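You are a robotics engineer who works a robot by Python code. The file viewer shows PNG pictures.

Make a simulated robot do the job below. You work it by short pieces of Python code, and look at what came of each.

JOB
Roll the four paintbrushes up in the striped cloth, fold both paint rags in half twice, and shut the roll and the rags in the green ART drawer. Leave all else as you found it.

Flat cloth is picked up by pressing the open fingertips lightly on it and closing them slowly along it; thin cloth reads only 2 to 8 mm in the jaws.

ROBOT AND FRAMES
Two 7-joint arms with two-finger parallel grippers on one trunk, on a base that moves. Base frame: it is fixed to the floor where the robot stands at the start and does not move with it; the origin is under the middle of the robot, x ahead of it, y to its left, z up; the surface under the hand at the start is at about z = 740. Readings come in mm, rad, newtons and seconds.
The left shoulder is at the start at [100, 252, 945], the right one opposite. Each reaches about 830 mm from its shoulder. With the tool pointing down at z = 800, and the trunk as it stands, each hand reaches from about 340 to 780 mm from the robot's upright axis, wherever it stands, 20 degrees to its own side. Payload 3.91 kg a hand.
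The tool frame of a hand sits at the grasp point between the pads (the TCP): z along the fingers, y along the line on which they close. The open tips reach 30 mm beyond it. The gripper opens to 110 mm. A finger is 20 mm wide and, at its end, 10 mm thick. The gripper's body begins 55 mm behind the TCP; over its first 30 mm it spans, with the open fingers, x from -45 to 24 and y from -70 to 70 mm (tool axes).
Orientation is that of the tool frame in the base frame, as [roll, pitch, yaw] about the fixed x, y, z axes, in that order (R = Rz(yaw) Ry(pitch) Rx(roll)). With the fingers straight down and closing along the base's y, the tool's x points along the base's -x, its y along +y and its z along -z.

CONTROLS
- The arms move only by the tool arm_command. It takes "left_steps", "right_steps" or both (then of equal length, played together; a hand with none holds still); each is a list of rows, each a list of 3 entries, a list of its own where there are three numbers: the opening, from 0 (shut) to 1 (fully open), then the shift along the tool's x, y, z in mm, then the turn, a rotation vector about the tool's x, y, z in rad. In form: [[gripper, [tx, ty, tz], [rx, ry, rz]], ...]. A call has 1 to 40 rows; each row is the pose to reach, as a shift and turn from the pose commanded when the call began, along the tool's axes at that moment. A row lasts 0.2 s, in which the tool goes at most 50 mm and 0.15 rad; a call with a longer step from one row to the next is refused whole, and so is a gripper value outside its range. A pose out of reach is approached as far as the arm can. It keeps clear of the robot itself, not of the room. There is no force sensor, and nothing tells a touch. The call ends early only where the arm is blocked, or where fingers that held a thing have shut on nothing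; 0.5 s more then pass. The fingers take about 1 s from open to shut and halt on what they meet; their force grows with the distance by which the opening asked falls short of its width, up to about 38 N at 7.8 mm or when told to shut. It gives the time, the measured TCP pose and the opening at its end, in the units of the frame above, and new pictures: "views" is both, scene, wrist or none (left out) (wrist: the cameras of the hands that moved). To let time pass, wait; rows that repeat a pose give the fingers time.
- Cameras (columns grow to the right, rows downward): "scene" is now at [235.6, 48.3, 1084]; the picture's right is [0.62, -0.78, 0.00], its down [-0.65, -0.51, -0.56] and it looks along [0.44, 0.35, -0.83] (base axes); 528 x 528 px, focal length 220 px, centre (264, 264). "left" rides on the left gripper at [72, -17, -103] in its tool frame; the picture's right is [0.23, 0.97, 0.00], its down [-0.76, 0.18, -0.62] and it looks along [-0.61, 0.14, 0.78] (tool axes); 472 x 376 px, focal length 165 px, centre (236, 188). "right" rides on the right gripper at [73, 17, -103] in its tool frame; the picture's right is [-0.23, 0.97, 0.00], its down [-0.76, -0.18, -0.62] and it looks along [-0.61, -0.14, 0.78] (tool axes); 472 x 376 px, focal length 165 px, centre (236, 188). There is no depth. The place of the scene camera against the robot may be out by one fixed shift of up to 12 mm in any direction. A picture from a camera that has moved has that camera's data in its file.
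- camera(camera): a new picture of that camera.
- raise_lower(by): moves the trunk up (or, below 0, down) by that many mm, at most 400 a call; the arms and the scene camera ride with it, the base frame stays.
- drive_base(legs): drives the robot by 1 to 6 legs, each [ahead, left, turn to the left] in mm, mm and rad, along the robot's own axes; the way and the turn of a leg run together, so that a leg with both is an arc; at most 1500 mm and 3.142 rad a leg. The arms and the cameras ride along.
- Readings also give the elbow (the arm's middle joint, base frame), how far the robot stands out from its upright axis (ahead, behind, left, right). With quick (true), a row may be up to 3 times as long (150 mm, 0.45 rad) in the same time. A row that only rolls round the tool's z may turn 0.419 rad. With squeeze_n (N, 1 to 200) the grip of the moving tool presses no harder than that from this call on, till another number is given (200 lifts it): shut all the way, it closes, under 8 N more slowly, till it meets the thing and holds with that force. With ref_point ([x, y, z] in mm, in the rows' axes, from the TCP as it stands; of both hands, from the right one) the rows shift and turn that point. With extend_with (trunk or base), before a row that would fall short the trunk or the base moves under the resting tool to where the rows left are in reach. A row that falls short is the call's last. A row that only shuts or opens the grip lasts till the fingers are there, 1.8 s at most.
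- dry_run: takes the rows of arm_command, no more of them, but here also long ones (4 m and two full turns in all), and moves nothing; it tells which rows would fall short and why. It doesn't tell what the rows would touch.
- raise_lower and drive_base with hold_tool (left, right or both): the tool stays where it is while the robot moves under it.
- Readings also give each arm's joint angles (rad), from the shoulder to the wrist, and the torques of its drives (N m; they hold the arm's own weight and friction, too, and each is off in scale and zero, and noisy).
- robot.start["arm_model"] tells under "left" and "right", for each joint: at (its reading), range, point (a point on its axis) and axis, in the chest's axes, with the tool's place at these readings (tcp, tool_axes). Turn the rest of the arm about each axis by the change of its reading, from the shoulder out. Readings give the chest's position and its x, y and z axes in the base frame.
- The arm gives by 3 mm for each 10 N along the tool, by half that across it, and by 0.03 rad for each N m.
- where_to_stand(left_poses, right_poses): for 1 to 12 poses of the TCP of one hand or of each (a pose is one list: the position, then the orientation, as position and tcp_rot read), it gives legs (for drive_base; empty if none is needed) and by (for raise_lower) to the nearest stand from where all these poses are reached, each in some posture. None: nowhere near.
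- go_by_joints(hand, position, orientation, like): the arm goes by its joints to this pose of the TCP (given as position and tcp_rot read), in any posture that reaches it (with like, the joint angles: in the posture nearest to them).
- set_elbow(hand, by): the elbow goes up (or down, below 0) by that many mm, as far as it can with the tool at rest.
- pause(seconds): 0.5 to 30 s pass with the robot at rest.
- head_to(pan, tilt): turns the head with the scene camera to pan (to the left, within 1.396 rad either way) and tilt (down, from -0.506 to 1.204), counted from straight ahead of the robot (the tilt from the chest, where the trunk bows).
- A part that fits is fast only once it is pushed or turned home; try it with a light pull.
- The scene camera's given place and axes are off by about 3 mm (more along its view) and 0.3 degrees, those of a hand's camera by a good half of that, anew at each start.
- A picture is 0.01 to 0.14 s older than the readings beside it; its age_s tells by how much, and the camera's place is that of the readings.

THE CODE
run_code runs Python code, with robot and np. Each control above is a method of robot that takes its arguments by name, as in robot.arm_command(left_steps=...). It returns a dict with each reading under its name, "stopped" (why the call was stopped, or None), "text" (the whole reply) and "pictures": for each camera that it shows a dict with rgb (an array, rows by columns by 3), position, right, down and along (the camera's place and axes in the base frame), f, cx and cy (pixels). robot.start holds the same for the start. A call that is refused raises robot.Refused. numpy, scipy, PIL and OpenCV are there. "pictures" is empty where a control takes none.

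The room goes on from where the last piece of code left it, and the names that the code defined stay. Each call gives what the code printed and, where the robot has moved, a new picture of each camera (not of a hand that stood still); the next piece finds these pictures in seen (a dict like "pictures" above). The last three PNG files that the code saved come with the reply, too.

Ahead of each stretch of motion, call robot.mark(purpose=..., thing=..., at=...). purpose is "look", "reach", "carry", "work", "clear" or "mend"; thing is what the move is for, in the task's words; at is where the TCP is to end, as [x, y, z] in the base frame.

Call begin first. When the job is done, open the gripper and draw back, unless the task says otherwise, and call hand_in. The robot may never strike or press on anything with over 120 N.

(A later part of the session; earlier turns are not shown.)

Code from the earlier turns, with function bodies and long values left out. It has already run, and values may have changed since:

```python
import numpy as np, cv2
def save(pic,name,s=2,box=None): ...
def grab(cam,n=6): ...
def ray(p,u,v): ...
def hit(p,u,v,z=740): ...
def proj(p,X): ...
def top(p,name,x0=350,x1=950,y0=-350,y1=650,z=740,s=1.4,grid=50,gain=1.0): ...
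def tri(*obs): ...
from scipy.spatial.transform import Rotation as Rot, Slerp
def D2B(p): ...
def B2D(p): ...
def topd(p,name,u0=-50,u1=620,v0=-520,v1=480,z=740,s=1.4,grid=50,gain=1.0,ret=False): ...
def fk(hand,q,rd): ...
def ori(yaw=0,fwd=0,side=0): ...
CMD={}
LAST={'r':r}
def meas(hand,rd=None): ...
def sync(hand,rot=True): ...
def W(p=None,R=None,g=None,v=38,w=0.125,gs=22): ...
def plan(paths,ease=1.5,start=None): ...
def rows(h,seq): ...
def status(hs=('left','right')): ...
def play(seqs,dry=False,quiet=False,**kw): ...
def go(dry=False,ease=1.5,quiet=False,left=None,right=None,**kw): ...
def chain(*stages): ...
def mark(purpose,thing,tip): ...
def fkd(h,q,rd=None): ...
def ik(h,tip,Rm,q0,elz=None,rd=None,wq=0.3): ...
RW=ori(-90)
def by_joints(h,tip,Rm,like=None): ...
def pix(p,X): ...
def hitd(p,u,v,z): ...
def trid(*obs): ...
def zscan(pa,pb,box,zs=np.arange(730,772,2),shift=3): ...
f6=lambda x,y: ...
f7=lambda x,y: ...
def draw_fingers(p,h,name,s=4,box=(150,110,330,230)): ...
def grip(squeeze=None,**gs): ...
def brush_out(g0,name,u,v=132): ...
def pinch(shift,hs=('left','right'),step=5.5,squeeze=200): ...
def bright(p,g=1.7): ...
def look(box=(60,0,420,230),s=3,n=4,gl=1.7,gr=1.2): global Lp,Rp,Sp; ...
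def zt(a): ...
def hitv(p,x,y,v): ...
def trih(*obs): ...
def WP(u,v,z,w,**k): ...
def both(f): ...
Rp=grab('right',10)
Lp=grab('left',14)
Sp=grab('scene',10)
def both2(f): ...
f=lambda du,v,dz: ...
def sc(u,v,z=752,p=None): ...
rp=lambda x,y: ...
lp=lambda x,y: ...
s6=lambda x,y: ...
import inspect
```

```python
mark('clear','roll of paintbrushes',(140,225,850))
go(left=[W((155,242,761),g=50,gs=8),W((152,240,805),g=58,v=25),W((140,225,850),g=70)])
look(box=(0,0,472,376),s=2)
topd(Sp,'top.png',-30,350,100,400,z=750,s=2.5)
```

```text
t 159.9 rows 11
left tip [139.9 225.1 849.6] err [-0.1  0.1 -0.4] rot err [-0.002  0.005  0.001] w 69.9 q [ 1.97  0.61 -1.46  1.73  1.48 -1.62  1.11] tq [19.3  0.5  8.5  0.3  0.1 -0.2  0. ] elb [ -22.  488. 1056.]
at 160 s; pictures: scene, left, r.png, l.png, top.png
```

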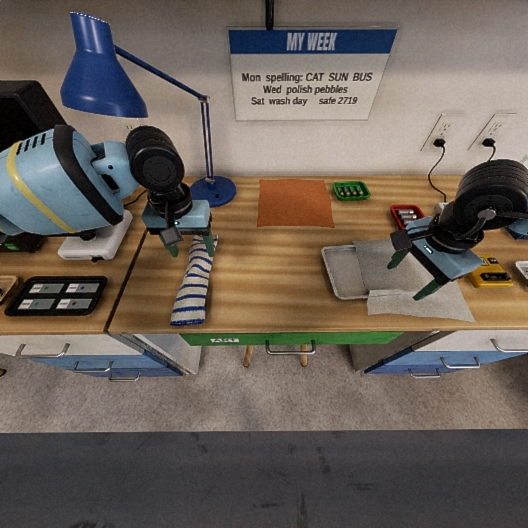

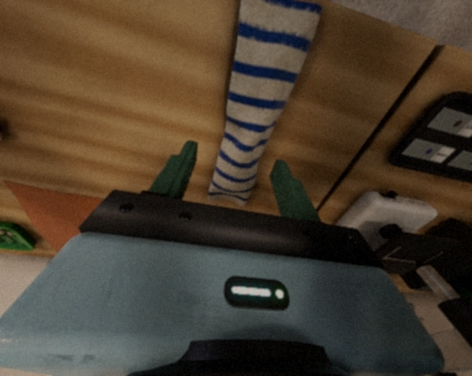

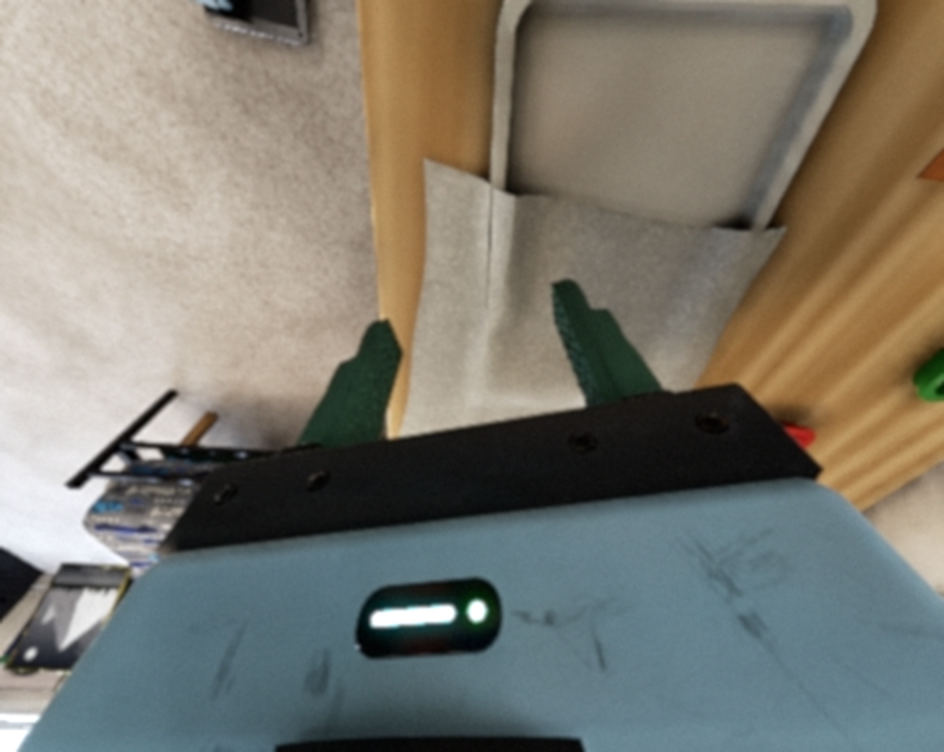

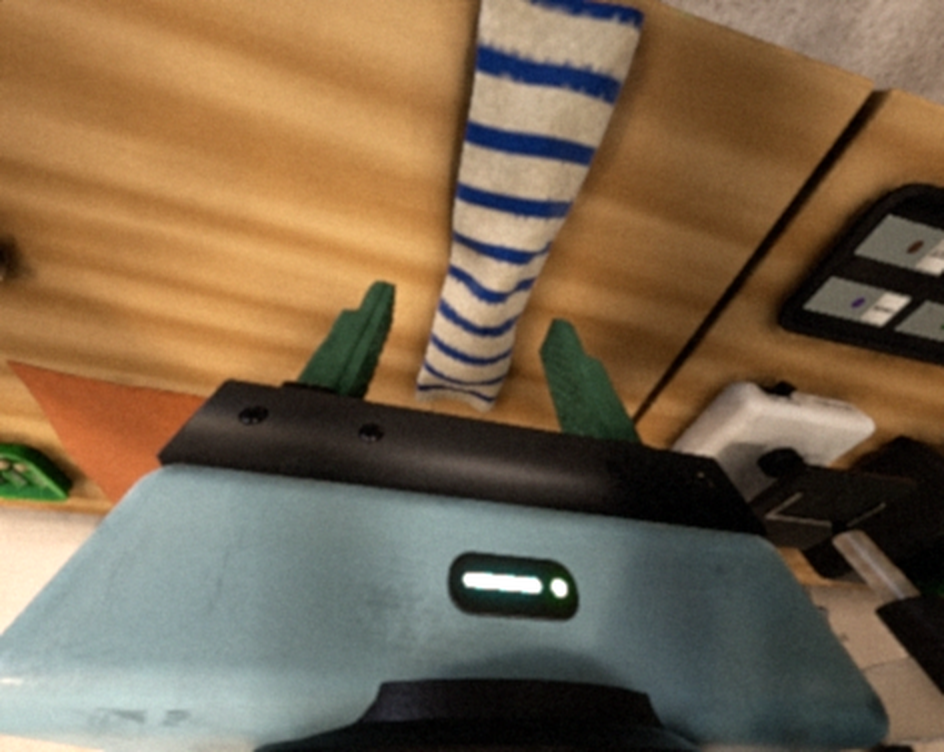

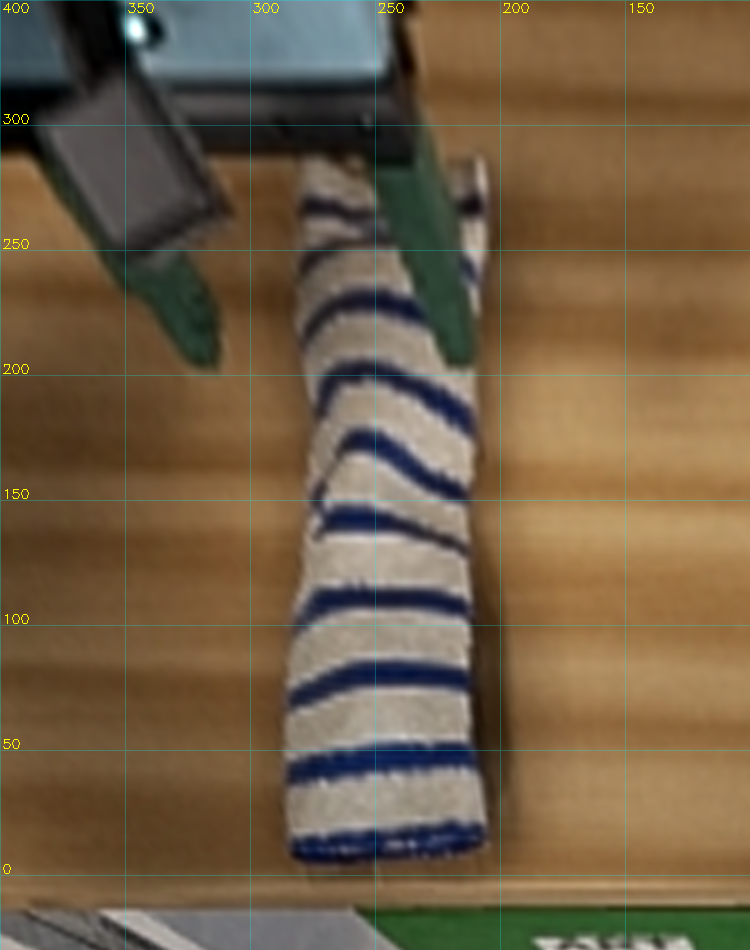

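```python
topd(Sp,'top.png',-20,320,-500,-70,z=741,s=2.6)
topd(bright(Rp,1.2),'topr.png',-20,320,-500,-70,z=741,s=2.6)
S0=Sp; R0p=Rp
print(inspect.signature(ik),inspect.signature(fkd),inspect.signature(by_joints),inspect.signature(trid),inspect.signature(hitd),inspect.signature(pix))
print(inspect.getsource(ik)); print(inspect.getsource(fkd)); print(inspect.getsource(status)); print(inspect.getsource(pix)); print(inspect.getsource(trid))
print(LAST['r']['text'])
```

```text
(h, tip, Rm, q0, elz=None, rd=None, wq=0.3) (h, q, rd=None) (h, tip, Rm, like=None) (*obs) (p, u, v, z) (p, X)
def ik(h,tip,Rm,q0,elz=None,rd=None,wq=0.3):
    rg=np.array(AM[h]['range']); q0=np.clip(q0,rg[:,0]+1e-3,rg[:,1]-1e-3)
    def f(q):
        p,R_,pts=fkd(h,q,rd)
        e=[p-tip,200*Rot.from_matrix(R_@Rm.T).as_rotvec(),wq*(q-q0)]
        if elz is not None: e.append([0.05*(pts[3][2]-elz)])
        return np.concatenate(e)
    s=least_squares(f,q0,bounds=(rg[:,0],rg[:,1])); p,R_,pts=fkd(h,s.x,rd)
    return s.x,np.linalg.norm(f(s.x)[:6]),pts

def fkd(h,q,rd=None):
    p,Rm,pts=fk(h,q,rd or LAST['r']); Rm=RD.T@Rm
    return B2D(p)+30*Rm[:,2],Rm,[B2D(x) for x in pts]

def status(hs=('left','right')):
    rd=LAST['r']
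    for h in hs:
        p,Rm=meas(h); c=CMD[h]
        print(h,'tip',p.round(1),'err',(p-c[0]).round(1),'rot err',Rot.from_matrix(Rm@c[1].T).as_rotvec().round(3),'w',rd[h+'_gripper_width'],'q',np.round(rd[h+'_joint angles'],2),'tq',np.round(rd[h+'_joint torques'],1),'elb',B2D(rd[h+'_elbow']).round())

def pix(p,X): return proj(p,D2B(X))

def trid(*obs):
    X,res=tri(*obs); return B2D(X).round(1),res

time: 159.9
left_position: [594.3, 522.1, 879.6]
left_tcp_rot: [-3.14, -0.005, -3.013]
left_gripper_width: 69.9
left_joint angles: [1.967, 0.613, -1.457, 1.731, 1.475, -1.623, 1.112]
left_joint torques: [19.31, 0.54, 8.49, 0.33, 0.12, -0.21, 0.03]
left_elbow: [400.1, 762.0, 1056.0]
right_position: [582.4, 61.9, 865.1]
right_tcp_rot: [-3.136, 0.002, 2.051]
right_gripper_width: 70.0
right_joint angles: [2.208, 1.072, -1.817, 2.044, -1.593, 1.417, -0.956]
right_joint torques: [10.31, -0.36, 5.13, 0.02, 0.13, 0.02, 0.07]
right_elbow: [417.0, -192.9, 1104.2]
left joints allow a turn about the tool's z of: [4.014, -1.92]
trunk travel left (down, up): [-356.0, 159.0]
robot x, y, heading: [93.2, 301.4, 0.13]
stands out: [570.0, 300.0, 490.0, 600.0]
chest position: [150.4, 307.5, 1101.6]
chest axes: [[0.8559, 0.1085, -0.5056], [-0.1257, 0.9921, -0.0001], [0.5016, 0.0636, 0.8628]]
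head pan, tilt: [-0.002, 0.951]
at 160 s; pictures: top.png, topr.png
```

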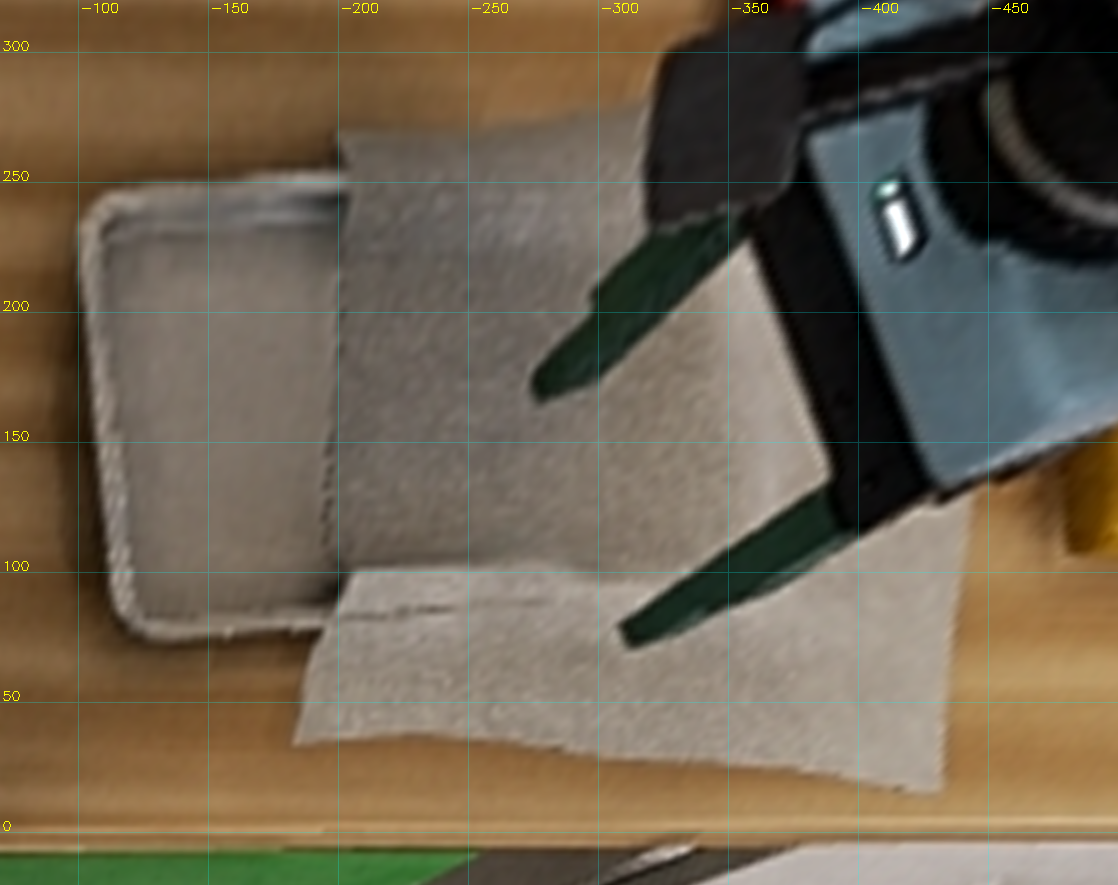

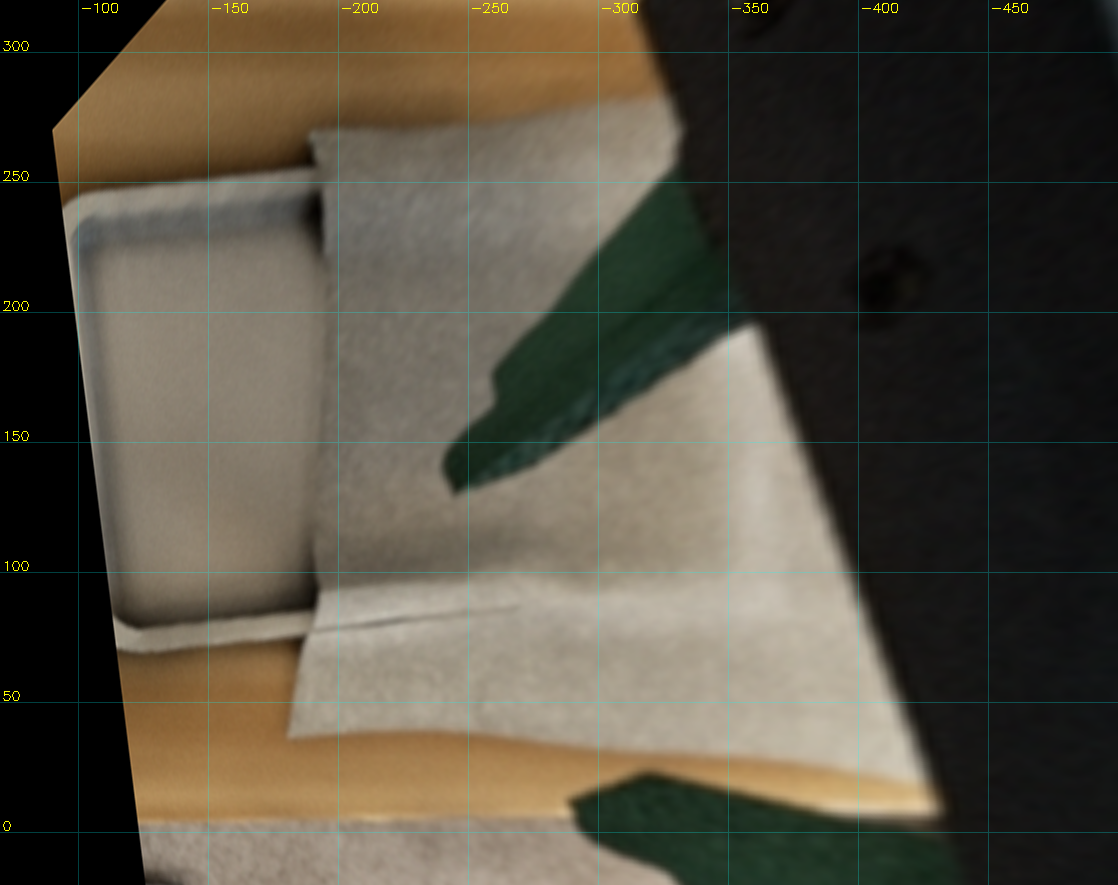

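```python
def T2(a,b,z=741):
    pa=pix(S0,(*a,z)); pb=pix(R0p,(*b,z))
    return trid((S0,*pa),(R0p,*pb))
f=lambda x,y:(320-y/2.6,-70-x/2.6)
for nm,a,b in [('near corner',(293,744),(288,739)),('ridge',(352,572),(320,591)),('far corner',(337,130),(309,130)),('rim near',(334,612),(311,620)),('rim far',(347,180),(318,176))]:
    print(nm,T2(f(*a),f(*b)))
save(R0p,'r.png',5,(190,60,420,200))
save(S0,'s.png',6,(340,225,490,335))
st=robot.start['pictures']
print(st.keys())
topd(st['right'],'top.png',-20,320,-500,-70,z=741,s=2.6)
```

```text
near corner (array([  34.9, -181.9,  740.2]), [1.3, 1.3])
ridge (array([  88.1, -190.5,  765.4]), [2.0, 2.0])
far corner (array([ 245.6, -184.9,  768.1]), [0.3, 0.3])
rim near (array([  78.9, -189.3,  755. ]), [2.3, 2.3])
rim far (array([ 226.3, -187.4,  770.9]), [0.7, 0.7])
dict_keys(['scene', 'right', 'left'])
at 160 s; pictures: r.png, s.png, top.png
```

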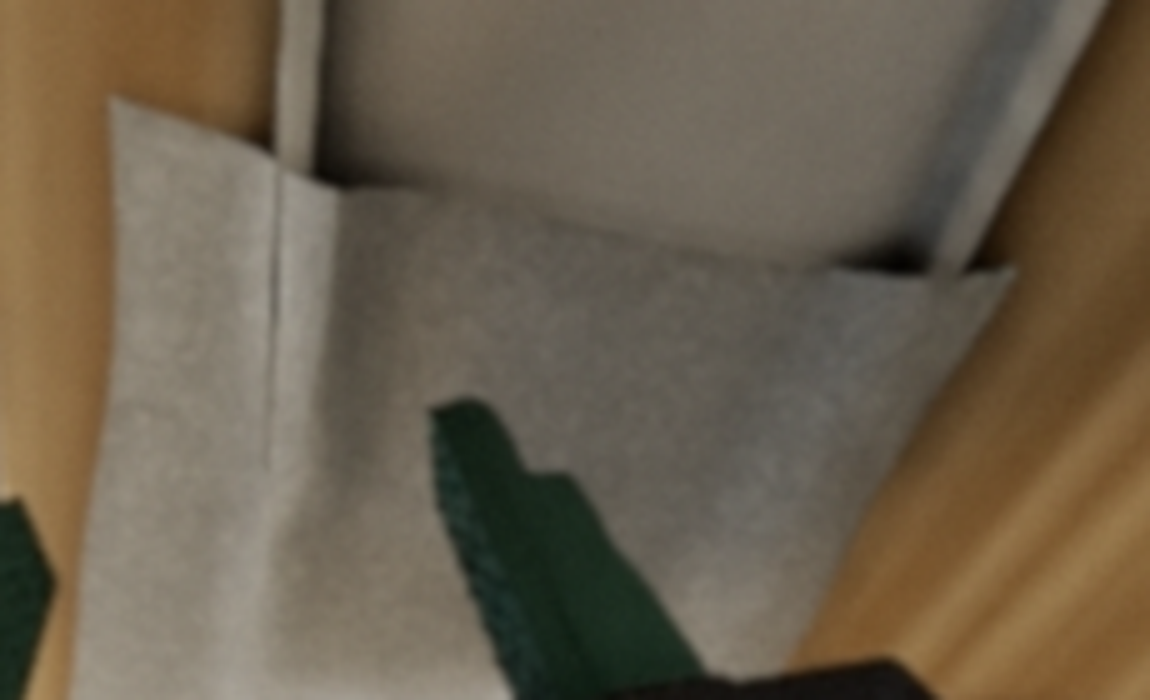

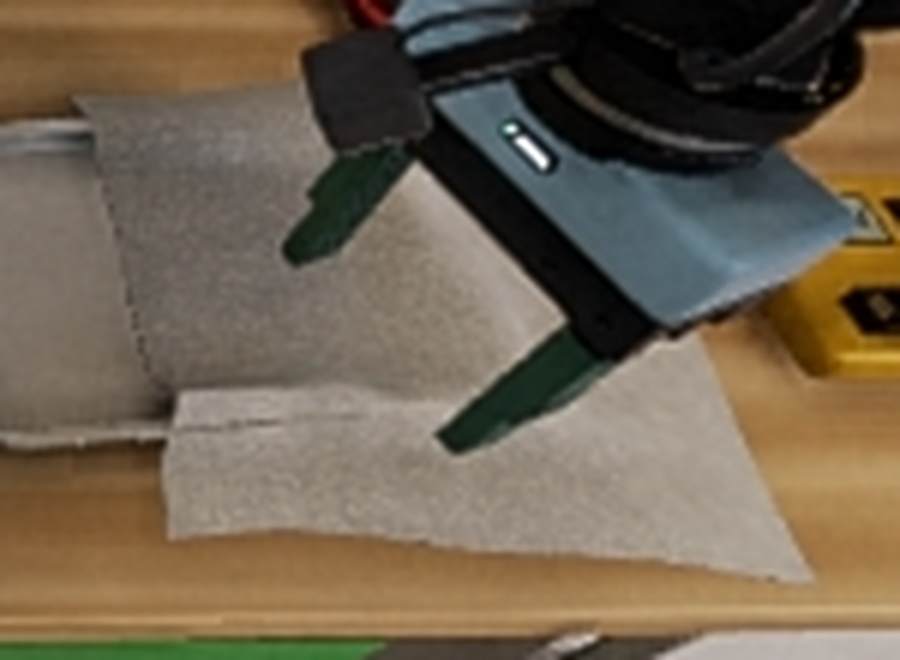

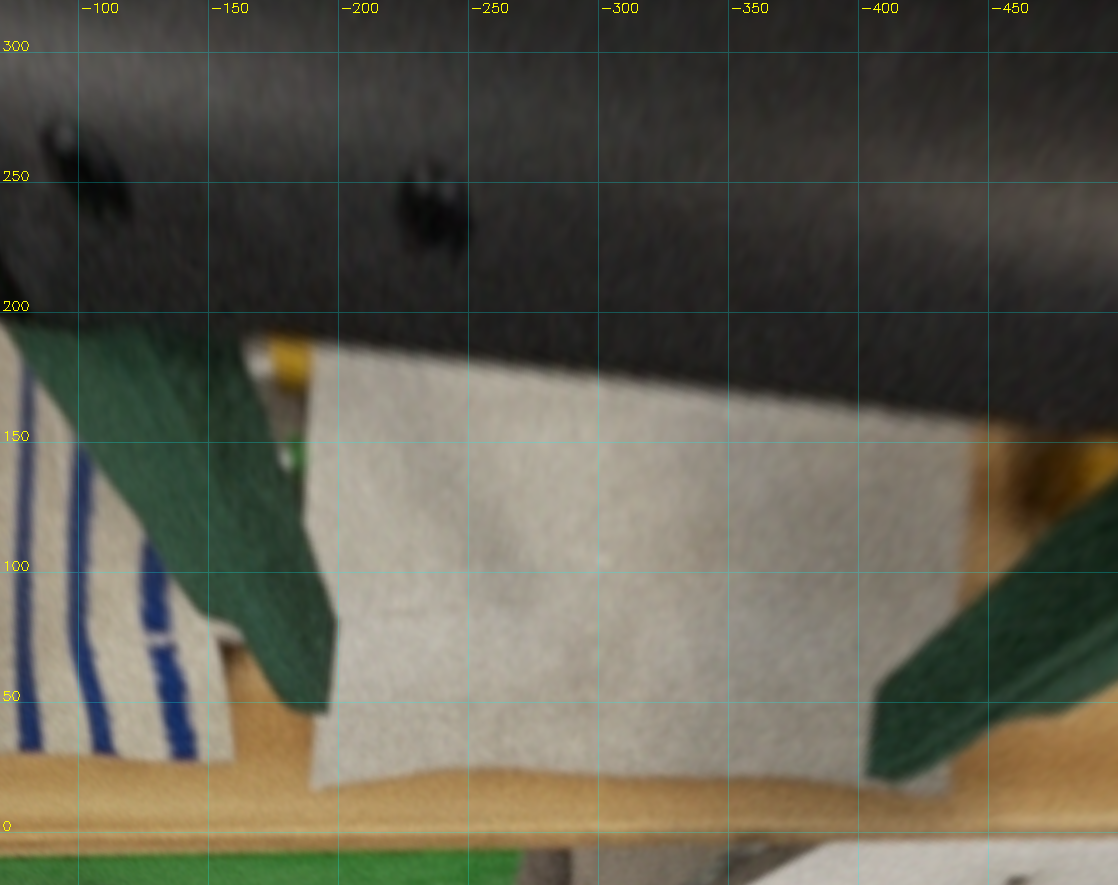

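```python
mark('reach','grey paint rag',(140,25,850))
rd=robot.drive_base(legs=[[0,-200,0]]); LAST['r']=rd
print(rd['stopped'],rd['robot x, y, heading'],B2D([*rd['robot x, y, heading'][:2],0]))
sync('left'); sync('right'); status()
look(box=(0,0,472,376),s=2)
S1=Sp
topd(Sp,'top.png',-20,320,-500,-70,z=741,s=2.6)
```

```text
None [124.2, 101.6, 0.125] [-379.69103773 -132.19347893    0.        ]
left tip [139.3  22.6 849.7] err [0. 0. 0.] rot err [0. 0. 0.] w 69.9 q [ 1.97  0.61 -1.46  1.73  1.48 -1.62  1.11] tq [18.7  0.4  8.1  0.   0.  -0.1  0.1] elb [ -23.  285. 1056.]
right tip [  69.8 -433.   834.9] err [0. 0. 0.] rot err [0. 0. 0.] w 70.0 q [ 2.21  1.07 -1.82  2.04 -1.59  1.42 -0.96] tq [ 9.6 -1.2  5.   0.1  0.1  0.   0. ] elb [-125. -664. 1104.]
at 162 s; pictures: scene, right, left, r.png, l.png, top.png
```

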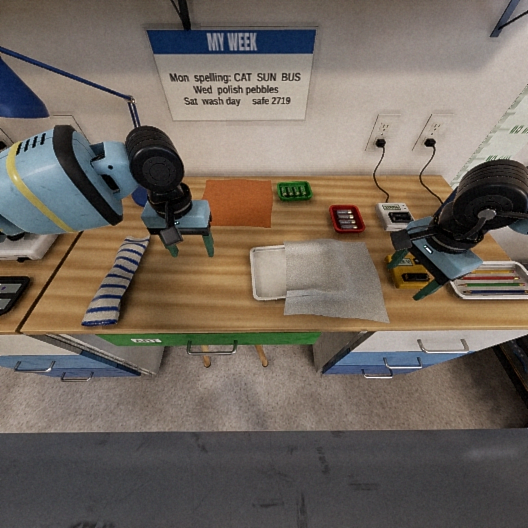

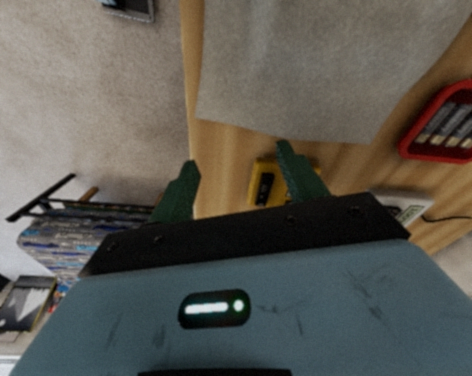

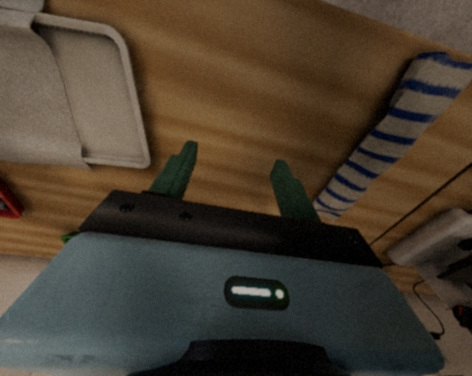

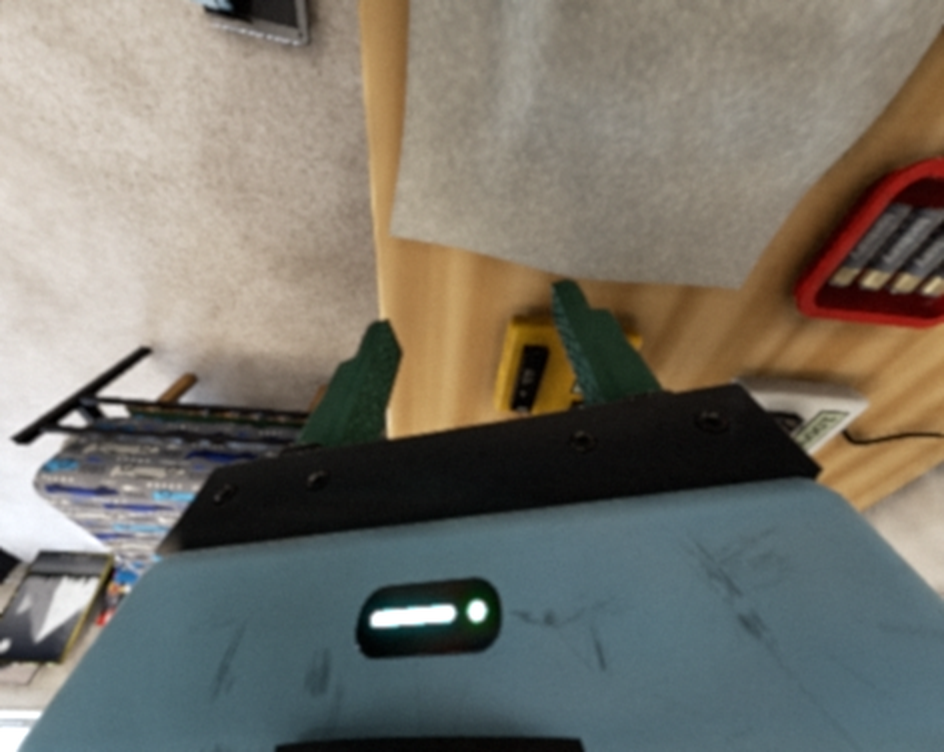

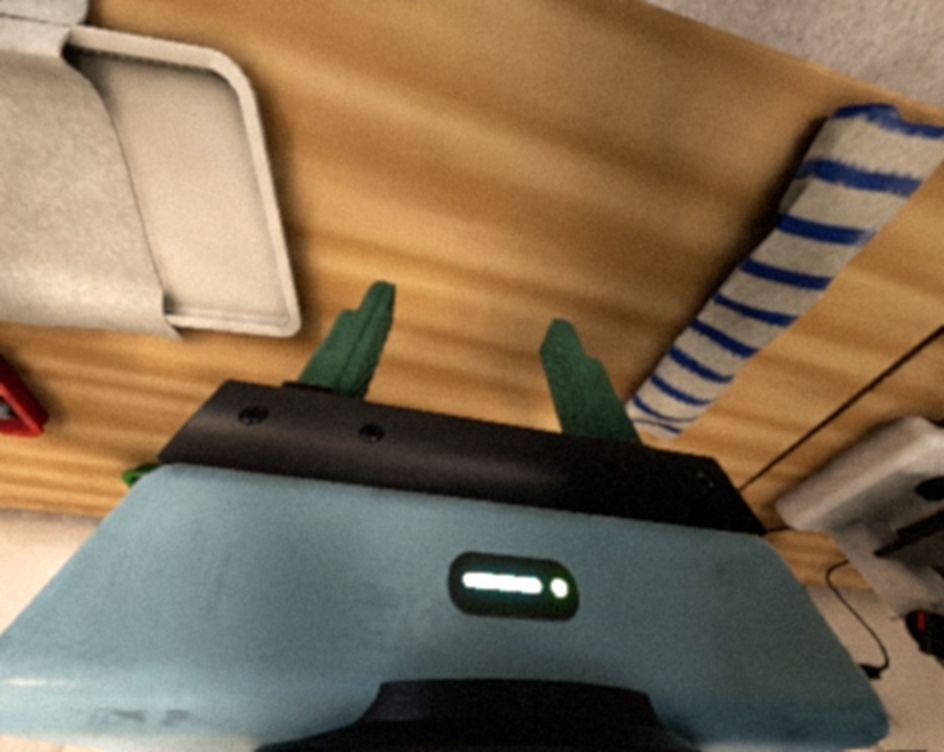

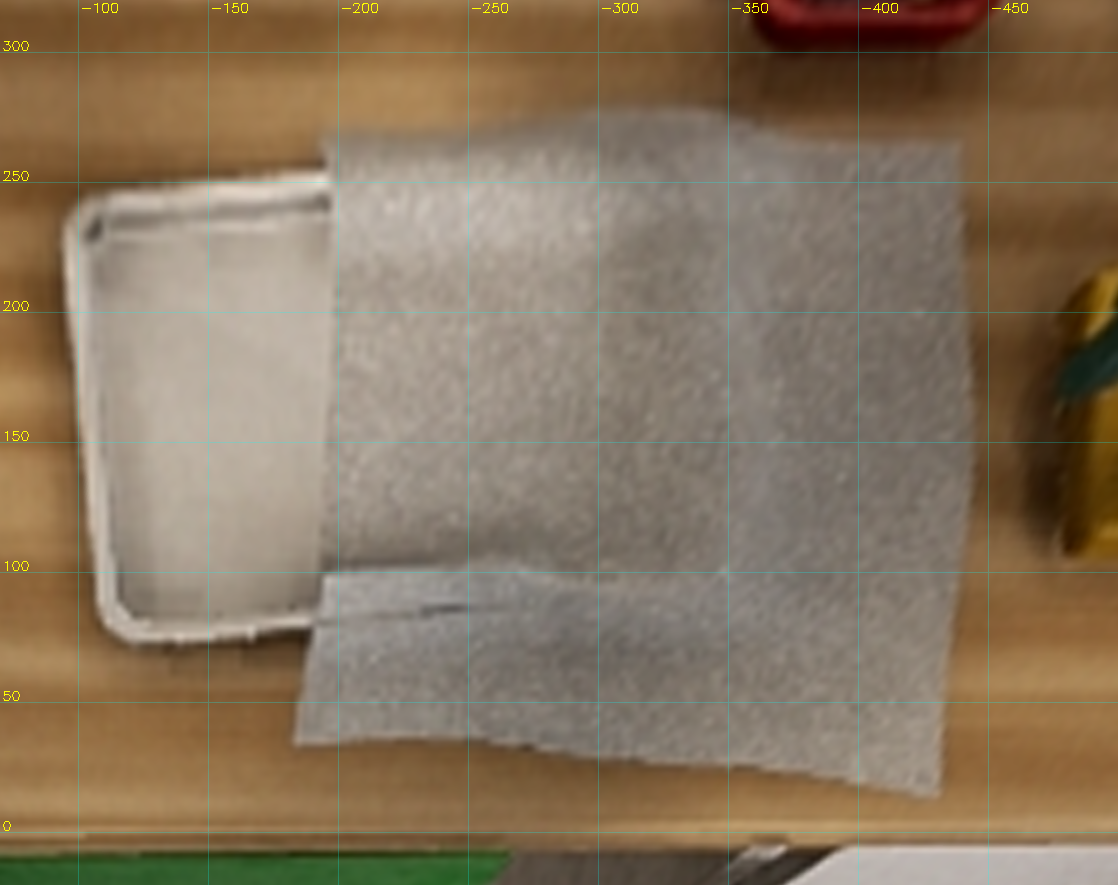

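```python
save(bright(Lp,1.7),'l.png',6,(0,0,160,190))
topd(bright(Rp,1.2),'topr.png',-20,320,-500,-200,z=741,s=2.6)
```

```text
at 162 s; pictures: l.png, topr.png
```

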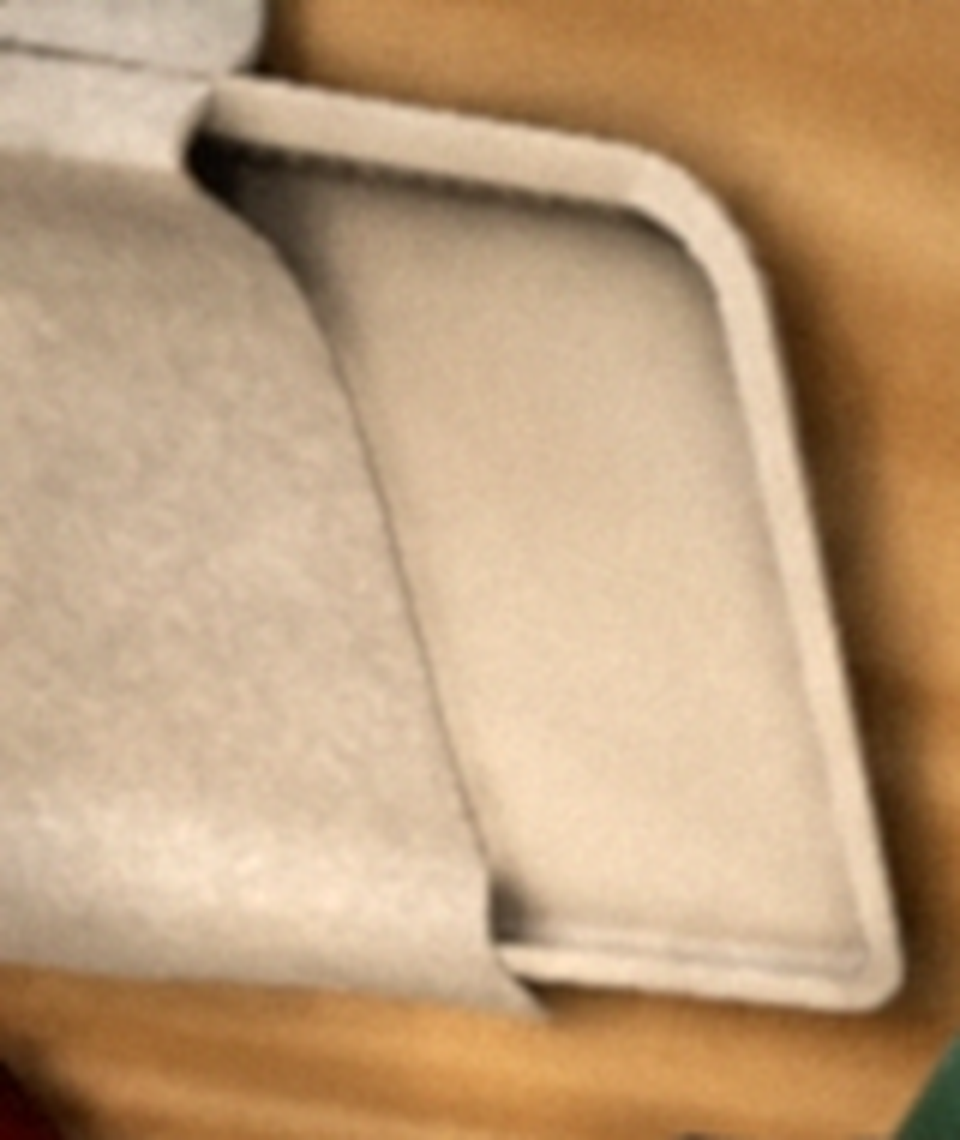

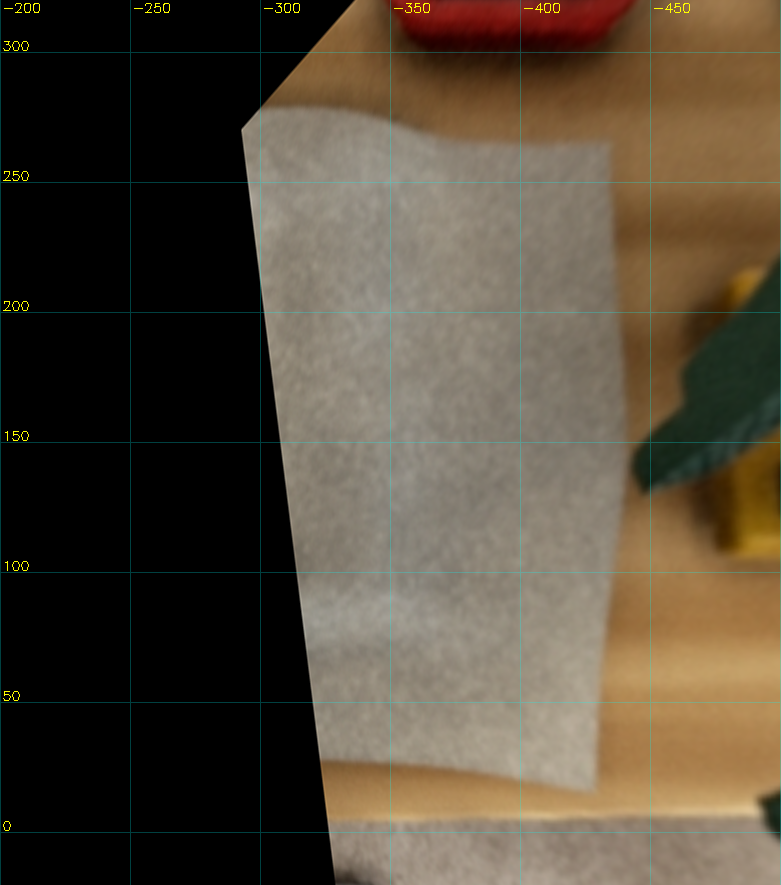

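```python
pts=[(262,0),(262,45),(215,85),(185,140),(190,180),(270,250),(330,340),(380,500),(430,690),(465,810),(490,880),(492,950),(545,1015)]
for v in (-188,-193):
    P=np.array([hitv(Lp,x/6,y/6,v) for x,y in pts]); print(P[:,[0,2]].tolist()); print(np.cumsum(np.linalg.norm(np.diff(P,axis=0),axis=1)).round())
g=lambda x,y:pix(S1,(*f(x,y),741))
print(trid((S1,*g(323,132)),(Lp,545/6,1015/6),(R0p,*pix(R0p,(*f(309,130),741)))))
print(trid((S1,*g(325,573)),(Lp,185/6,160/6),(R0p,*pix(R0p,(*f(320,591),741)))))
go(dry=True,left=[W((140,-130,835),ori(-60)),W((140,-215,790),RW,70)],right=[W((110,-420,820),ori(-82)),W((141,-410,790),RW,70)])
```

```text
[[68.4, 742.5], [74.0, 745.4], [80.4, 756.8], [87.9, 765.7], [92.7, 767.4], [100.6, 757.6], [112.9, 751.9], [138.3, 753.1], [173.5, 757.1], [199.6, 759.2], [217.1, 759.3], [232.8, 765.7], [257.1, 757.5]]
[  6.  19.  31.  36.  49.  62.  88. 123. 149. 167. 184. 209.]
[[68.4, 736.3], [74.2, 739.2], [80.7, 751.0], [88.4, 760.0], [93.3, 761.8], [101.5, 751.8], [114.1, 745.9], [140.1, 747.1], [176.2, 751.3], [203.0, 753.4], [221.0, 753.5], [237.1, 760.1], [262.0, 751.7]]
[  6.  20.  32.  37.  50.  64.  90. 126. 153. 171. 189. 215.]
(array([ 258.4, -189.9,  754.3]), [2.9, 1.1, 3.0])
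(array([  89.9, -191.6,  761.4]), [1.6, 1.4, 1.8])
15 rows; every row is in reach
at 162 s; pictures: scene
```

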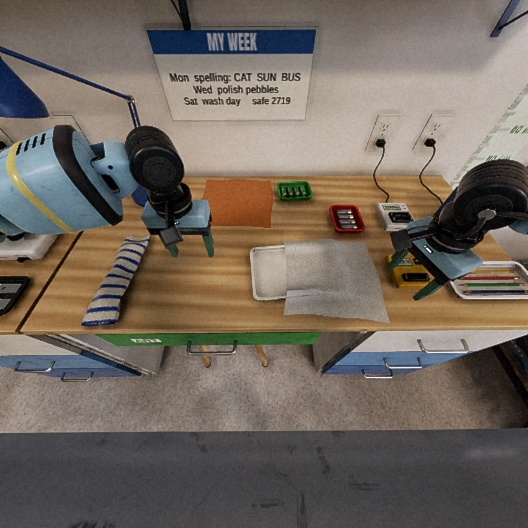

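```python
mark('reach','grey paint rag',(142,-220,748))
go(left=[W((141,-130,835),ori(-60)),W((142,-215,790),RW,68),W((142,-220,749),v=18)],right=[W((110,-420,820),ori(-82)),W((140.5,-410,790),RW,68),W((140.5,-411,745),v=18)])
look(box=(60,0,420,230),s=3)
```

```text
t 166.0 rows 17
left tip [ 141.8 -218.9  749.2] err [-0.2  1.1  0.2] rot err [0.003 0.002 0.005] w 69.9 q [ 1.86 -0.1  -1.61  1.1   1.36 -1.46 -0.35] tq [19.4 -1.9  6.5  0.7 -0.  -0.1  0.1] elb [   8.   55. 1012.]
right tip [ 140.5 -410.2  745.1] err [0.  0.8 0.1] rot err [-0.002  0.002  0.001] w 67.0 q [ 2.04  0.84 -1.85  1.7  -1.66  1.25 -0.69] tq [12.3  0.5  4.8  0.4  0.   0.   0. ] elb [ -68. -614. 1066.]
at 166 s; pictures: scene, right, left, r.png, l.png
```

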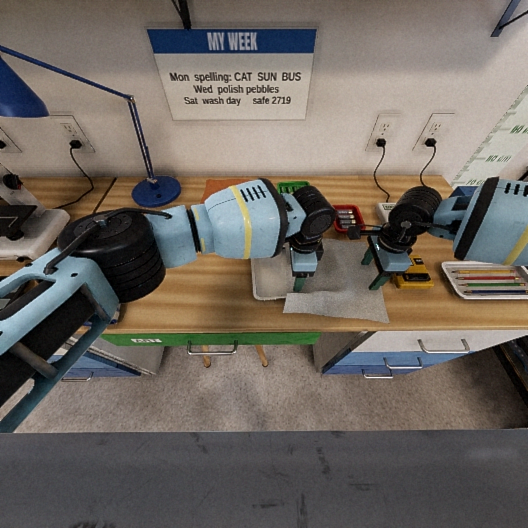

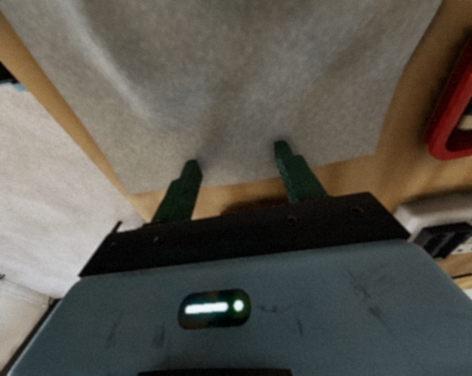

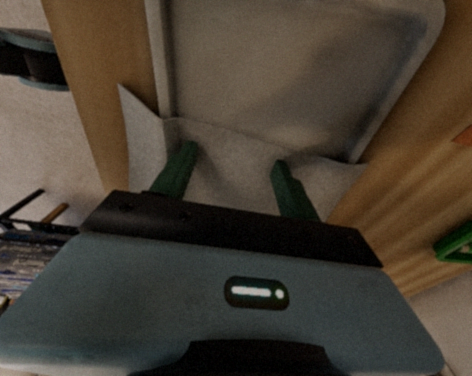

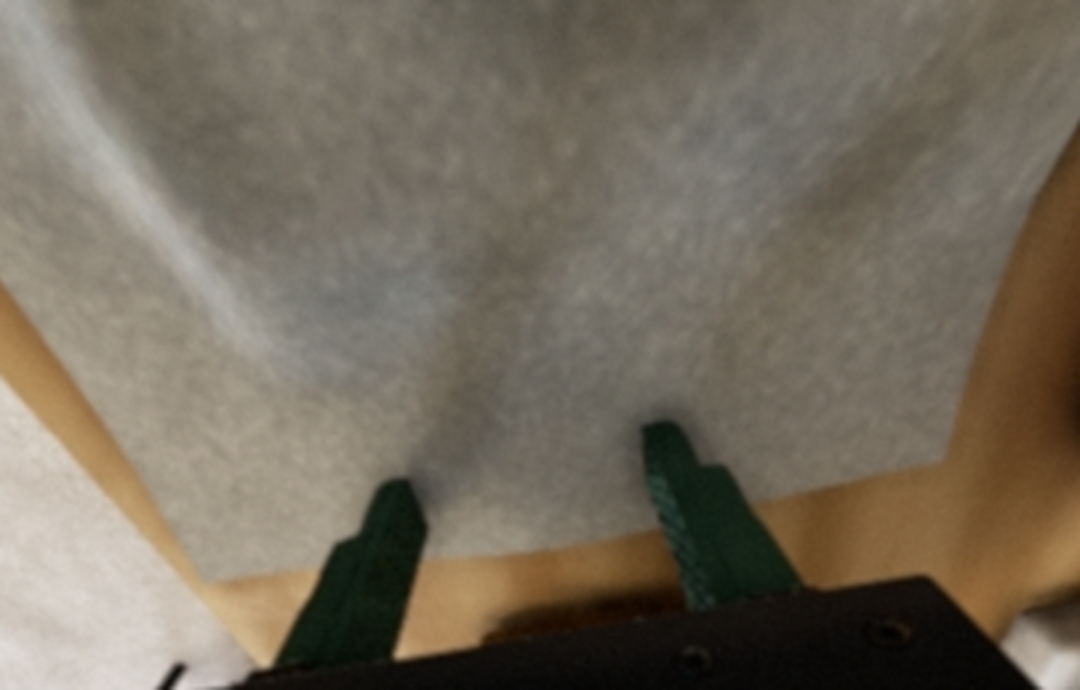

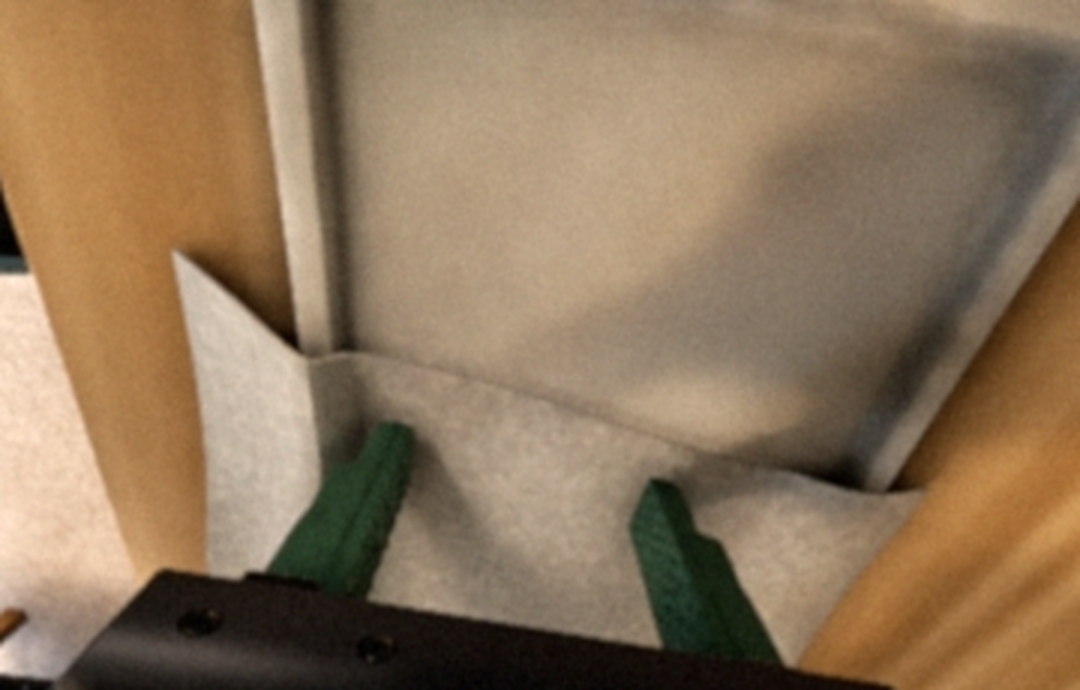

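```python
go(left=[W((142,-220,743),v=4)],right=[W((140.5,-411,736.8),v=4)])
```

```text
t 167.4 rows 4
left tip [ 142.4 -219.3  746.5] err [0.4 0.7 3.5] rot err [ 0.    -0.006  0.002] w 66.9 q [ 1.86 -0.1  -1.61  1.1   1.36 -1.45 -0.36] tq [16.4 -2.7  5.3  0.1  0.2 -0.2  0. ] elb [   8.   55. 1010.]
right tip [ 140.4 -410.2  738.9] err [-0.1  0.8  2.1] rot err [-0.003  0.002  0.001] w 67.0 q [ 2.02  0.83 -1.86  1.69 -1.67  1.24 -0.69] tq [11.2  0.2  4.   0.8  0.2 -0.2  0. ] elb [ -66. -613. 1062.]
at 167 s; pictures: scene, right, left
```

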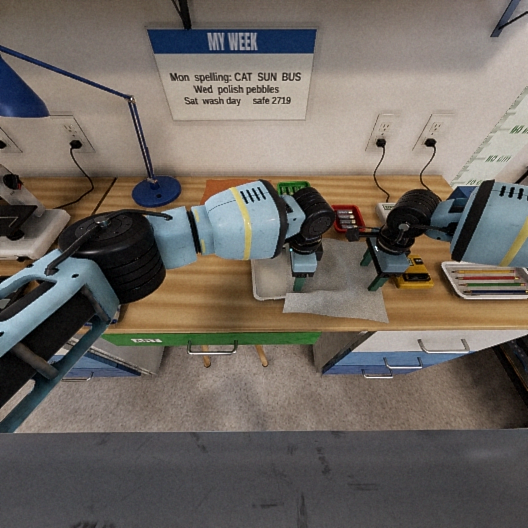

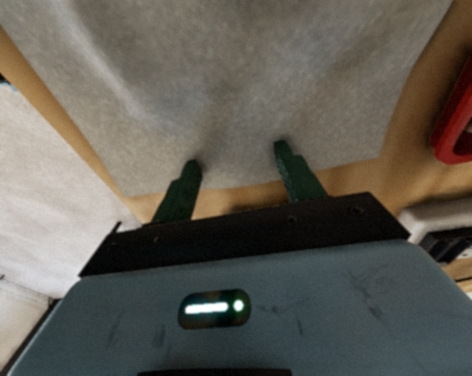

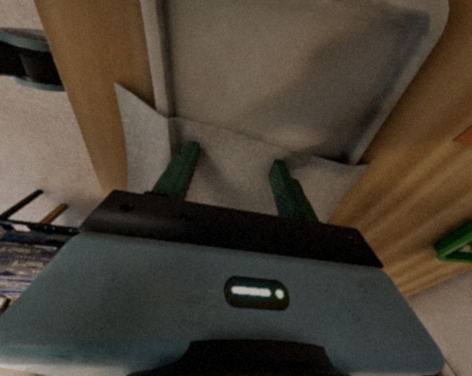

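```python
mark('work','grey paint rag',(142,-220,744))
RWl=Rot.from_rotvec([0,-0.006,0]).as_matrix()@RW
CMD['left']=(CMD['left'][0],CMD['left'][1],CMD['left'][2])
n=13; seqs={'left':[],'right':[]}
for i in range(n+1):
    g=67*max(0,1-(i+1)/n)
    seqs['left'].append((np.array([142,-220,744.0]),RWl,g)); seqs['right'].append((np.array([140.5,-411,736.8]),RW,g))
play(seqs,squeeze_n=200)
look(box=(60,0,420,230),s=3)
save(Sp,'s.png',5,(230,210,450,340))
```

```text
t 177.1 rows 14
left tip [ 142.4 -219.9  746.6] err [0.4 0.1 2.6] rot err [-0.005 -0.006 -0.004] w 2.5 q [ 1.87 -0.1  -1.63  1.11  1.37 -1.43 -0.35] tq [16.6 -1.3  5.   0.3  0.  -0.4  0. ] elb [   8.   56. 1013.]
right tip [ 140.4 -409.8  739. ] err [-0.1  1.2  2.2] rot err [-0.002 -0.003  0.002] w 3.0 q [ 2.02  0.83 -1.85  1.69 -1.68  1.24 -0.69] tq [10.9  0.5  3.4  0.4  0.   0.   0.1] elb [ -67. -614. 1062.]
at 177 s; pictures: scene, right, left, r.png, l.png, s.png
```

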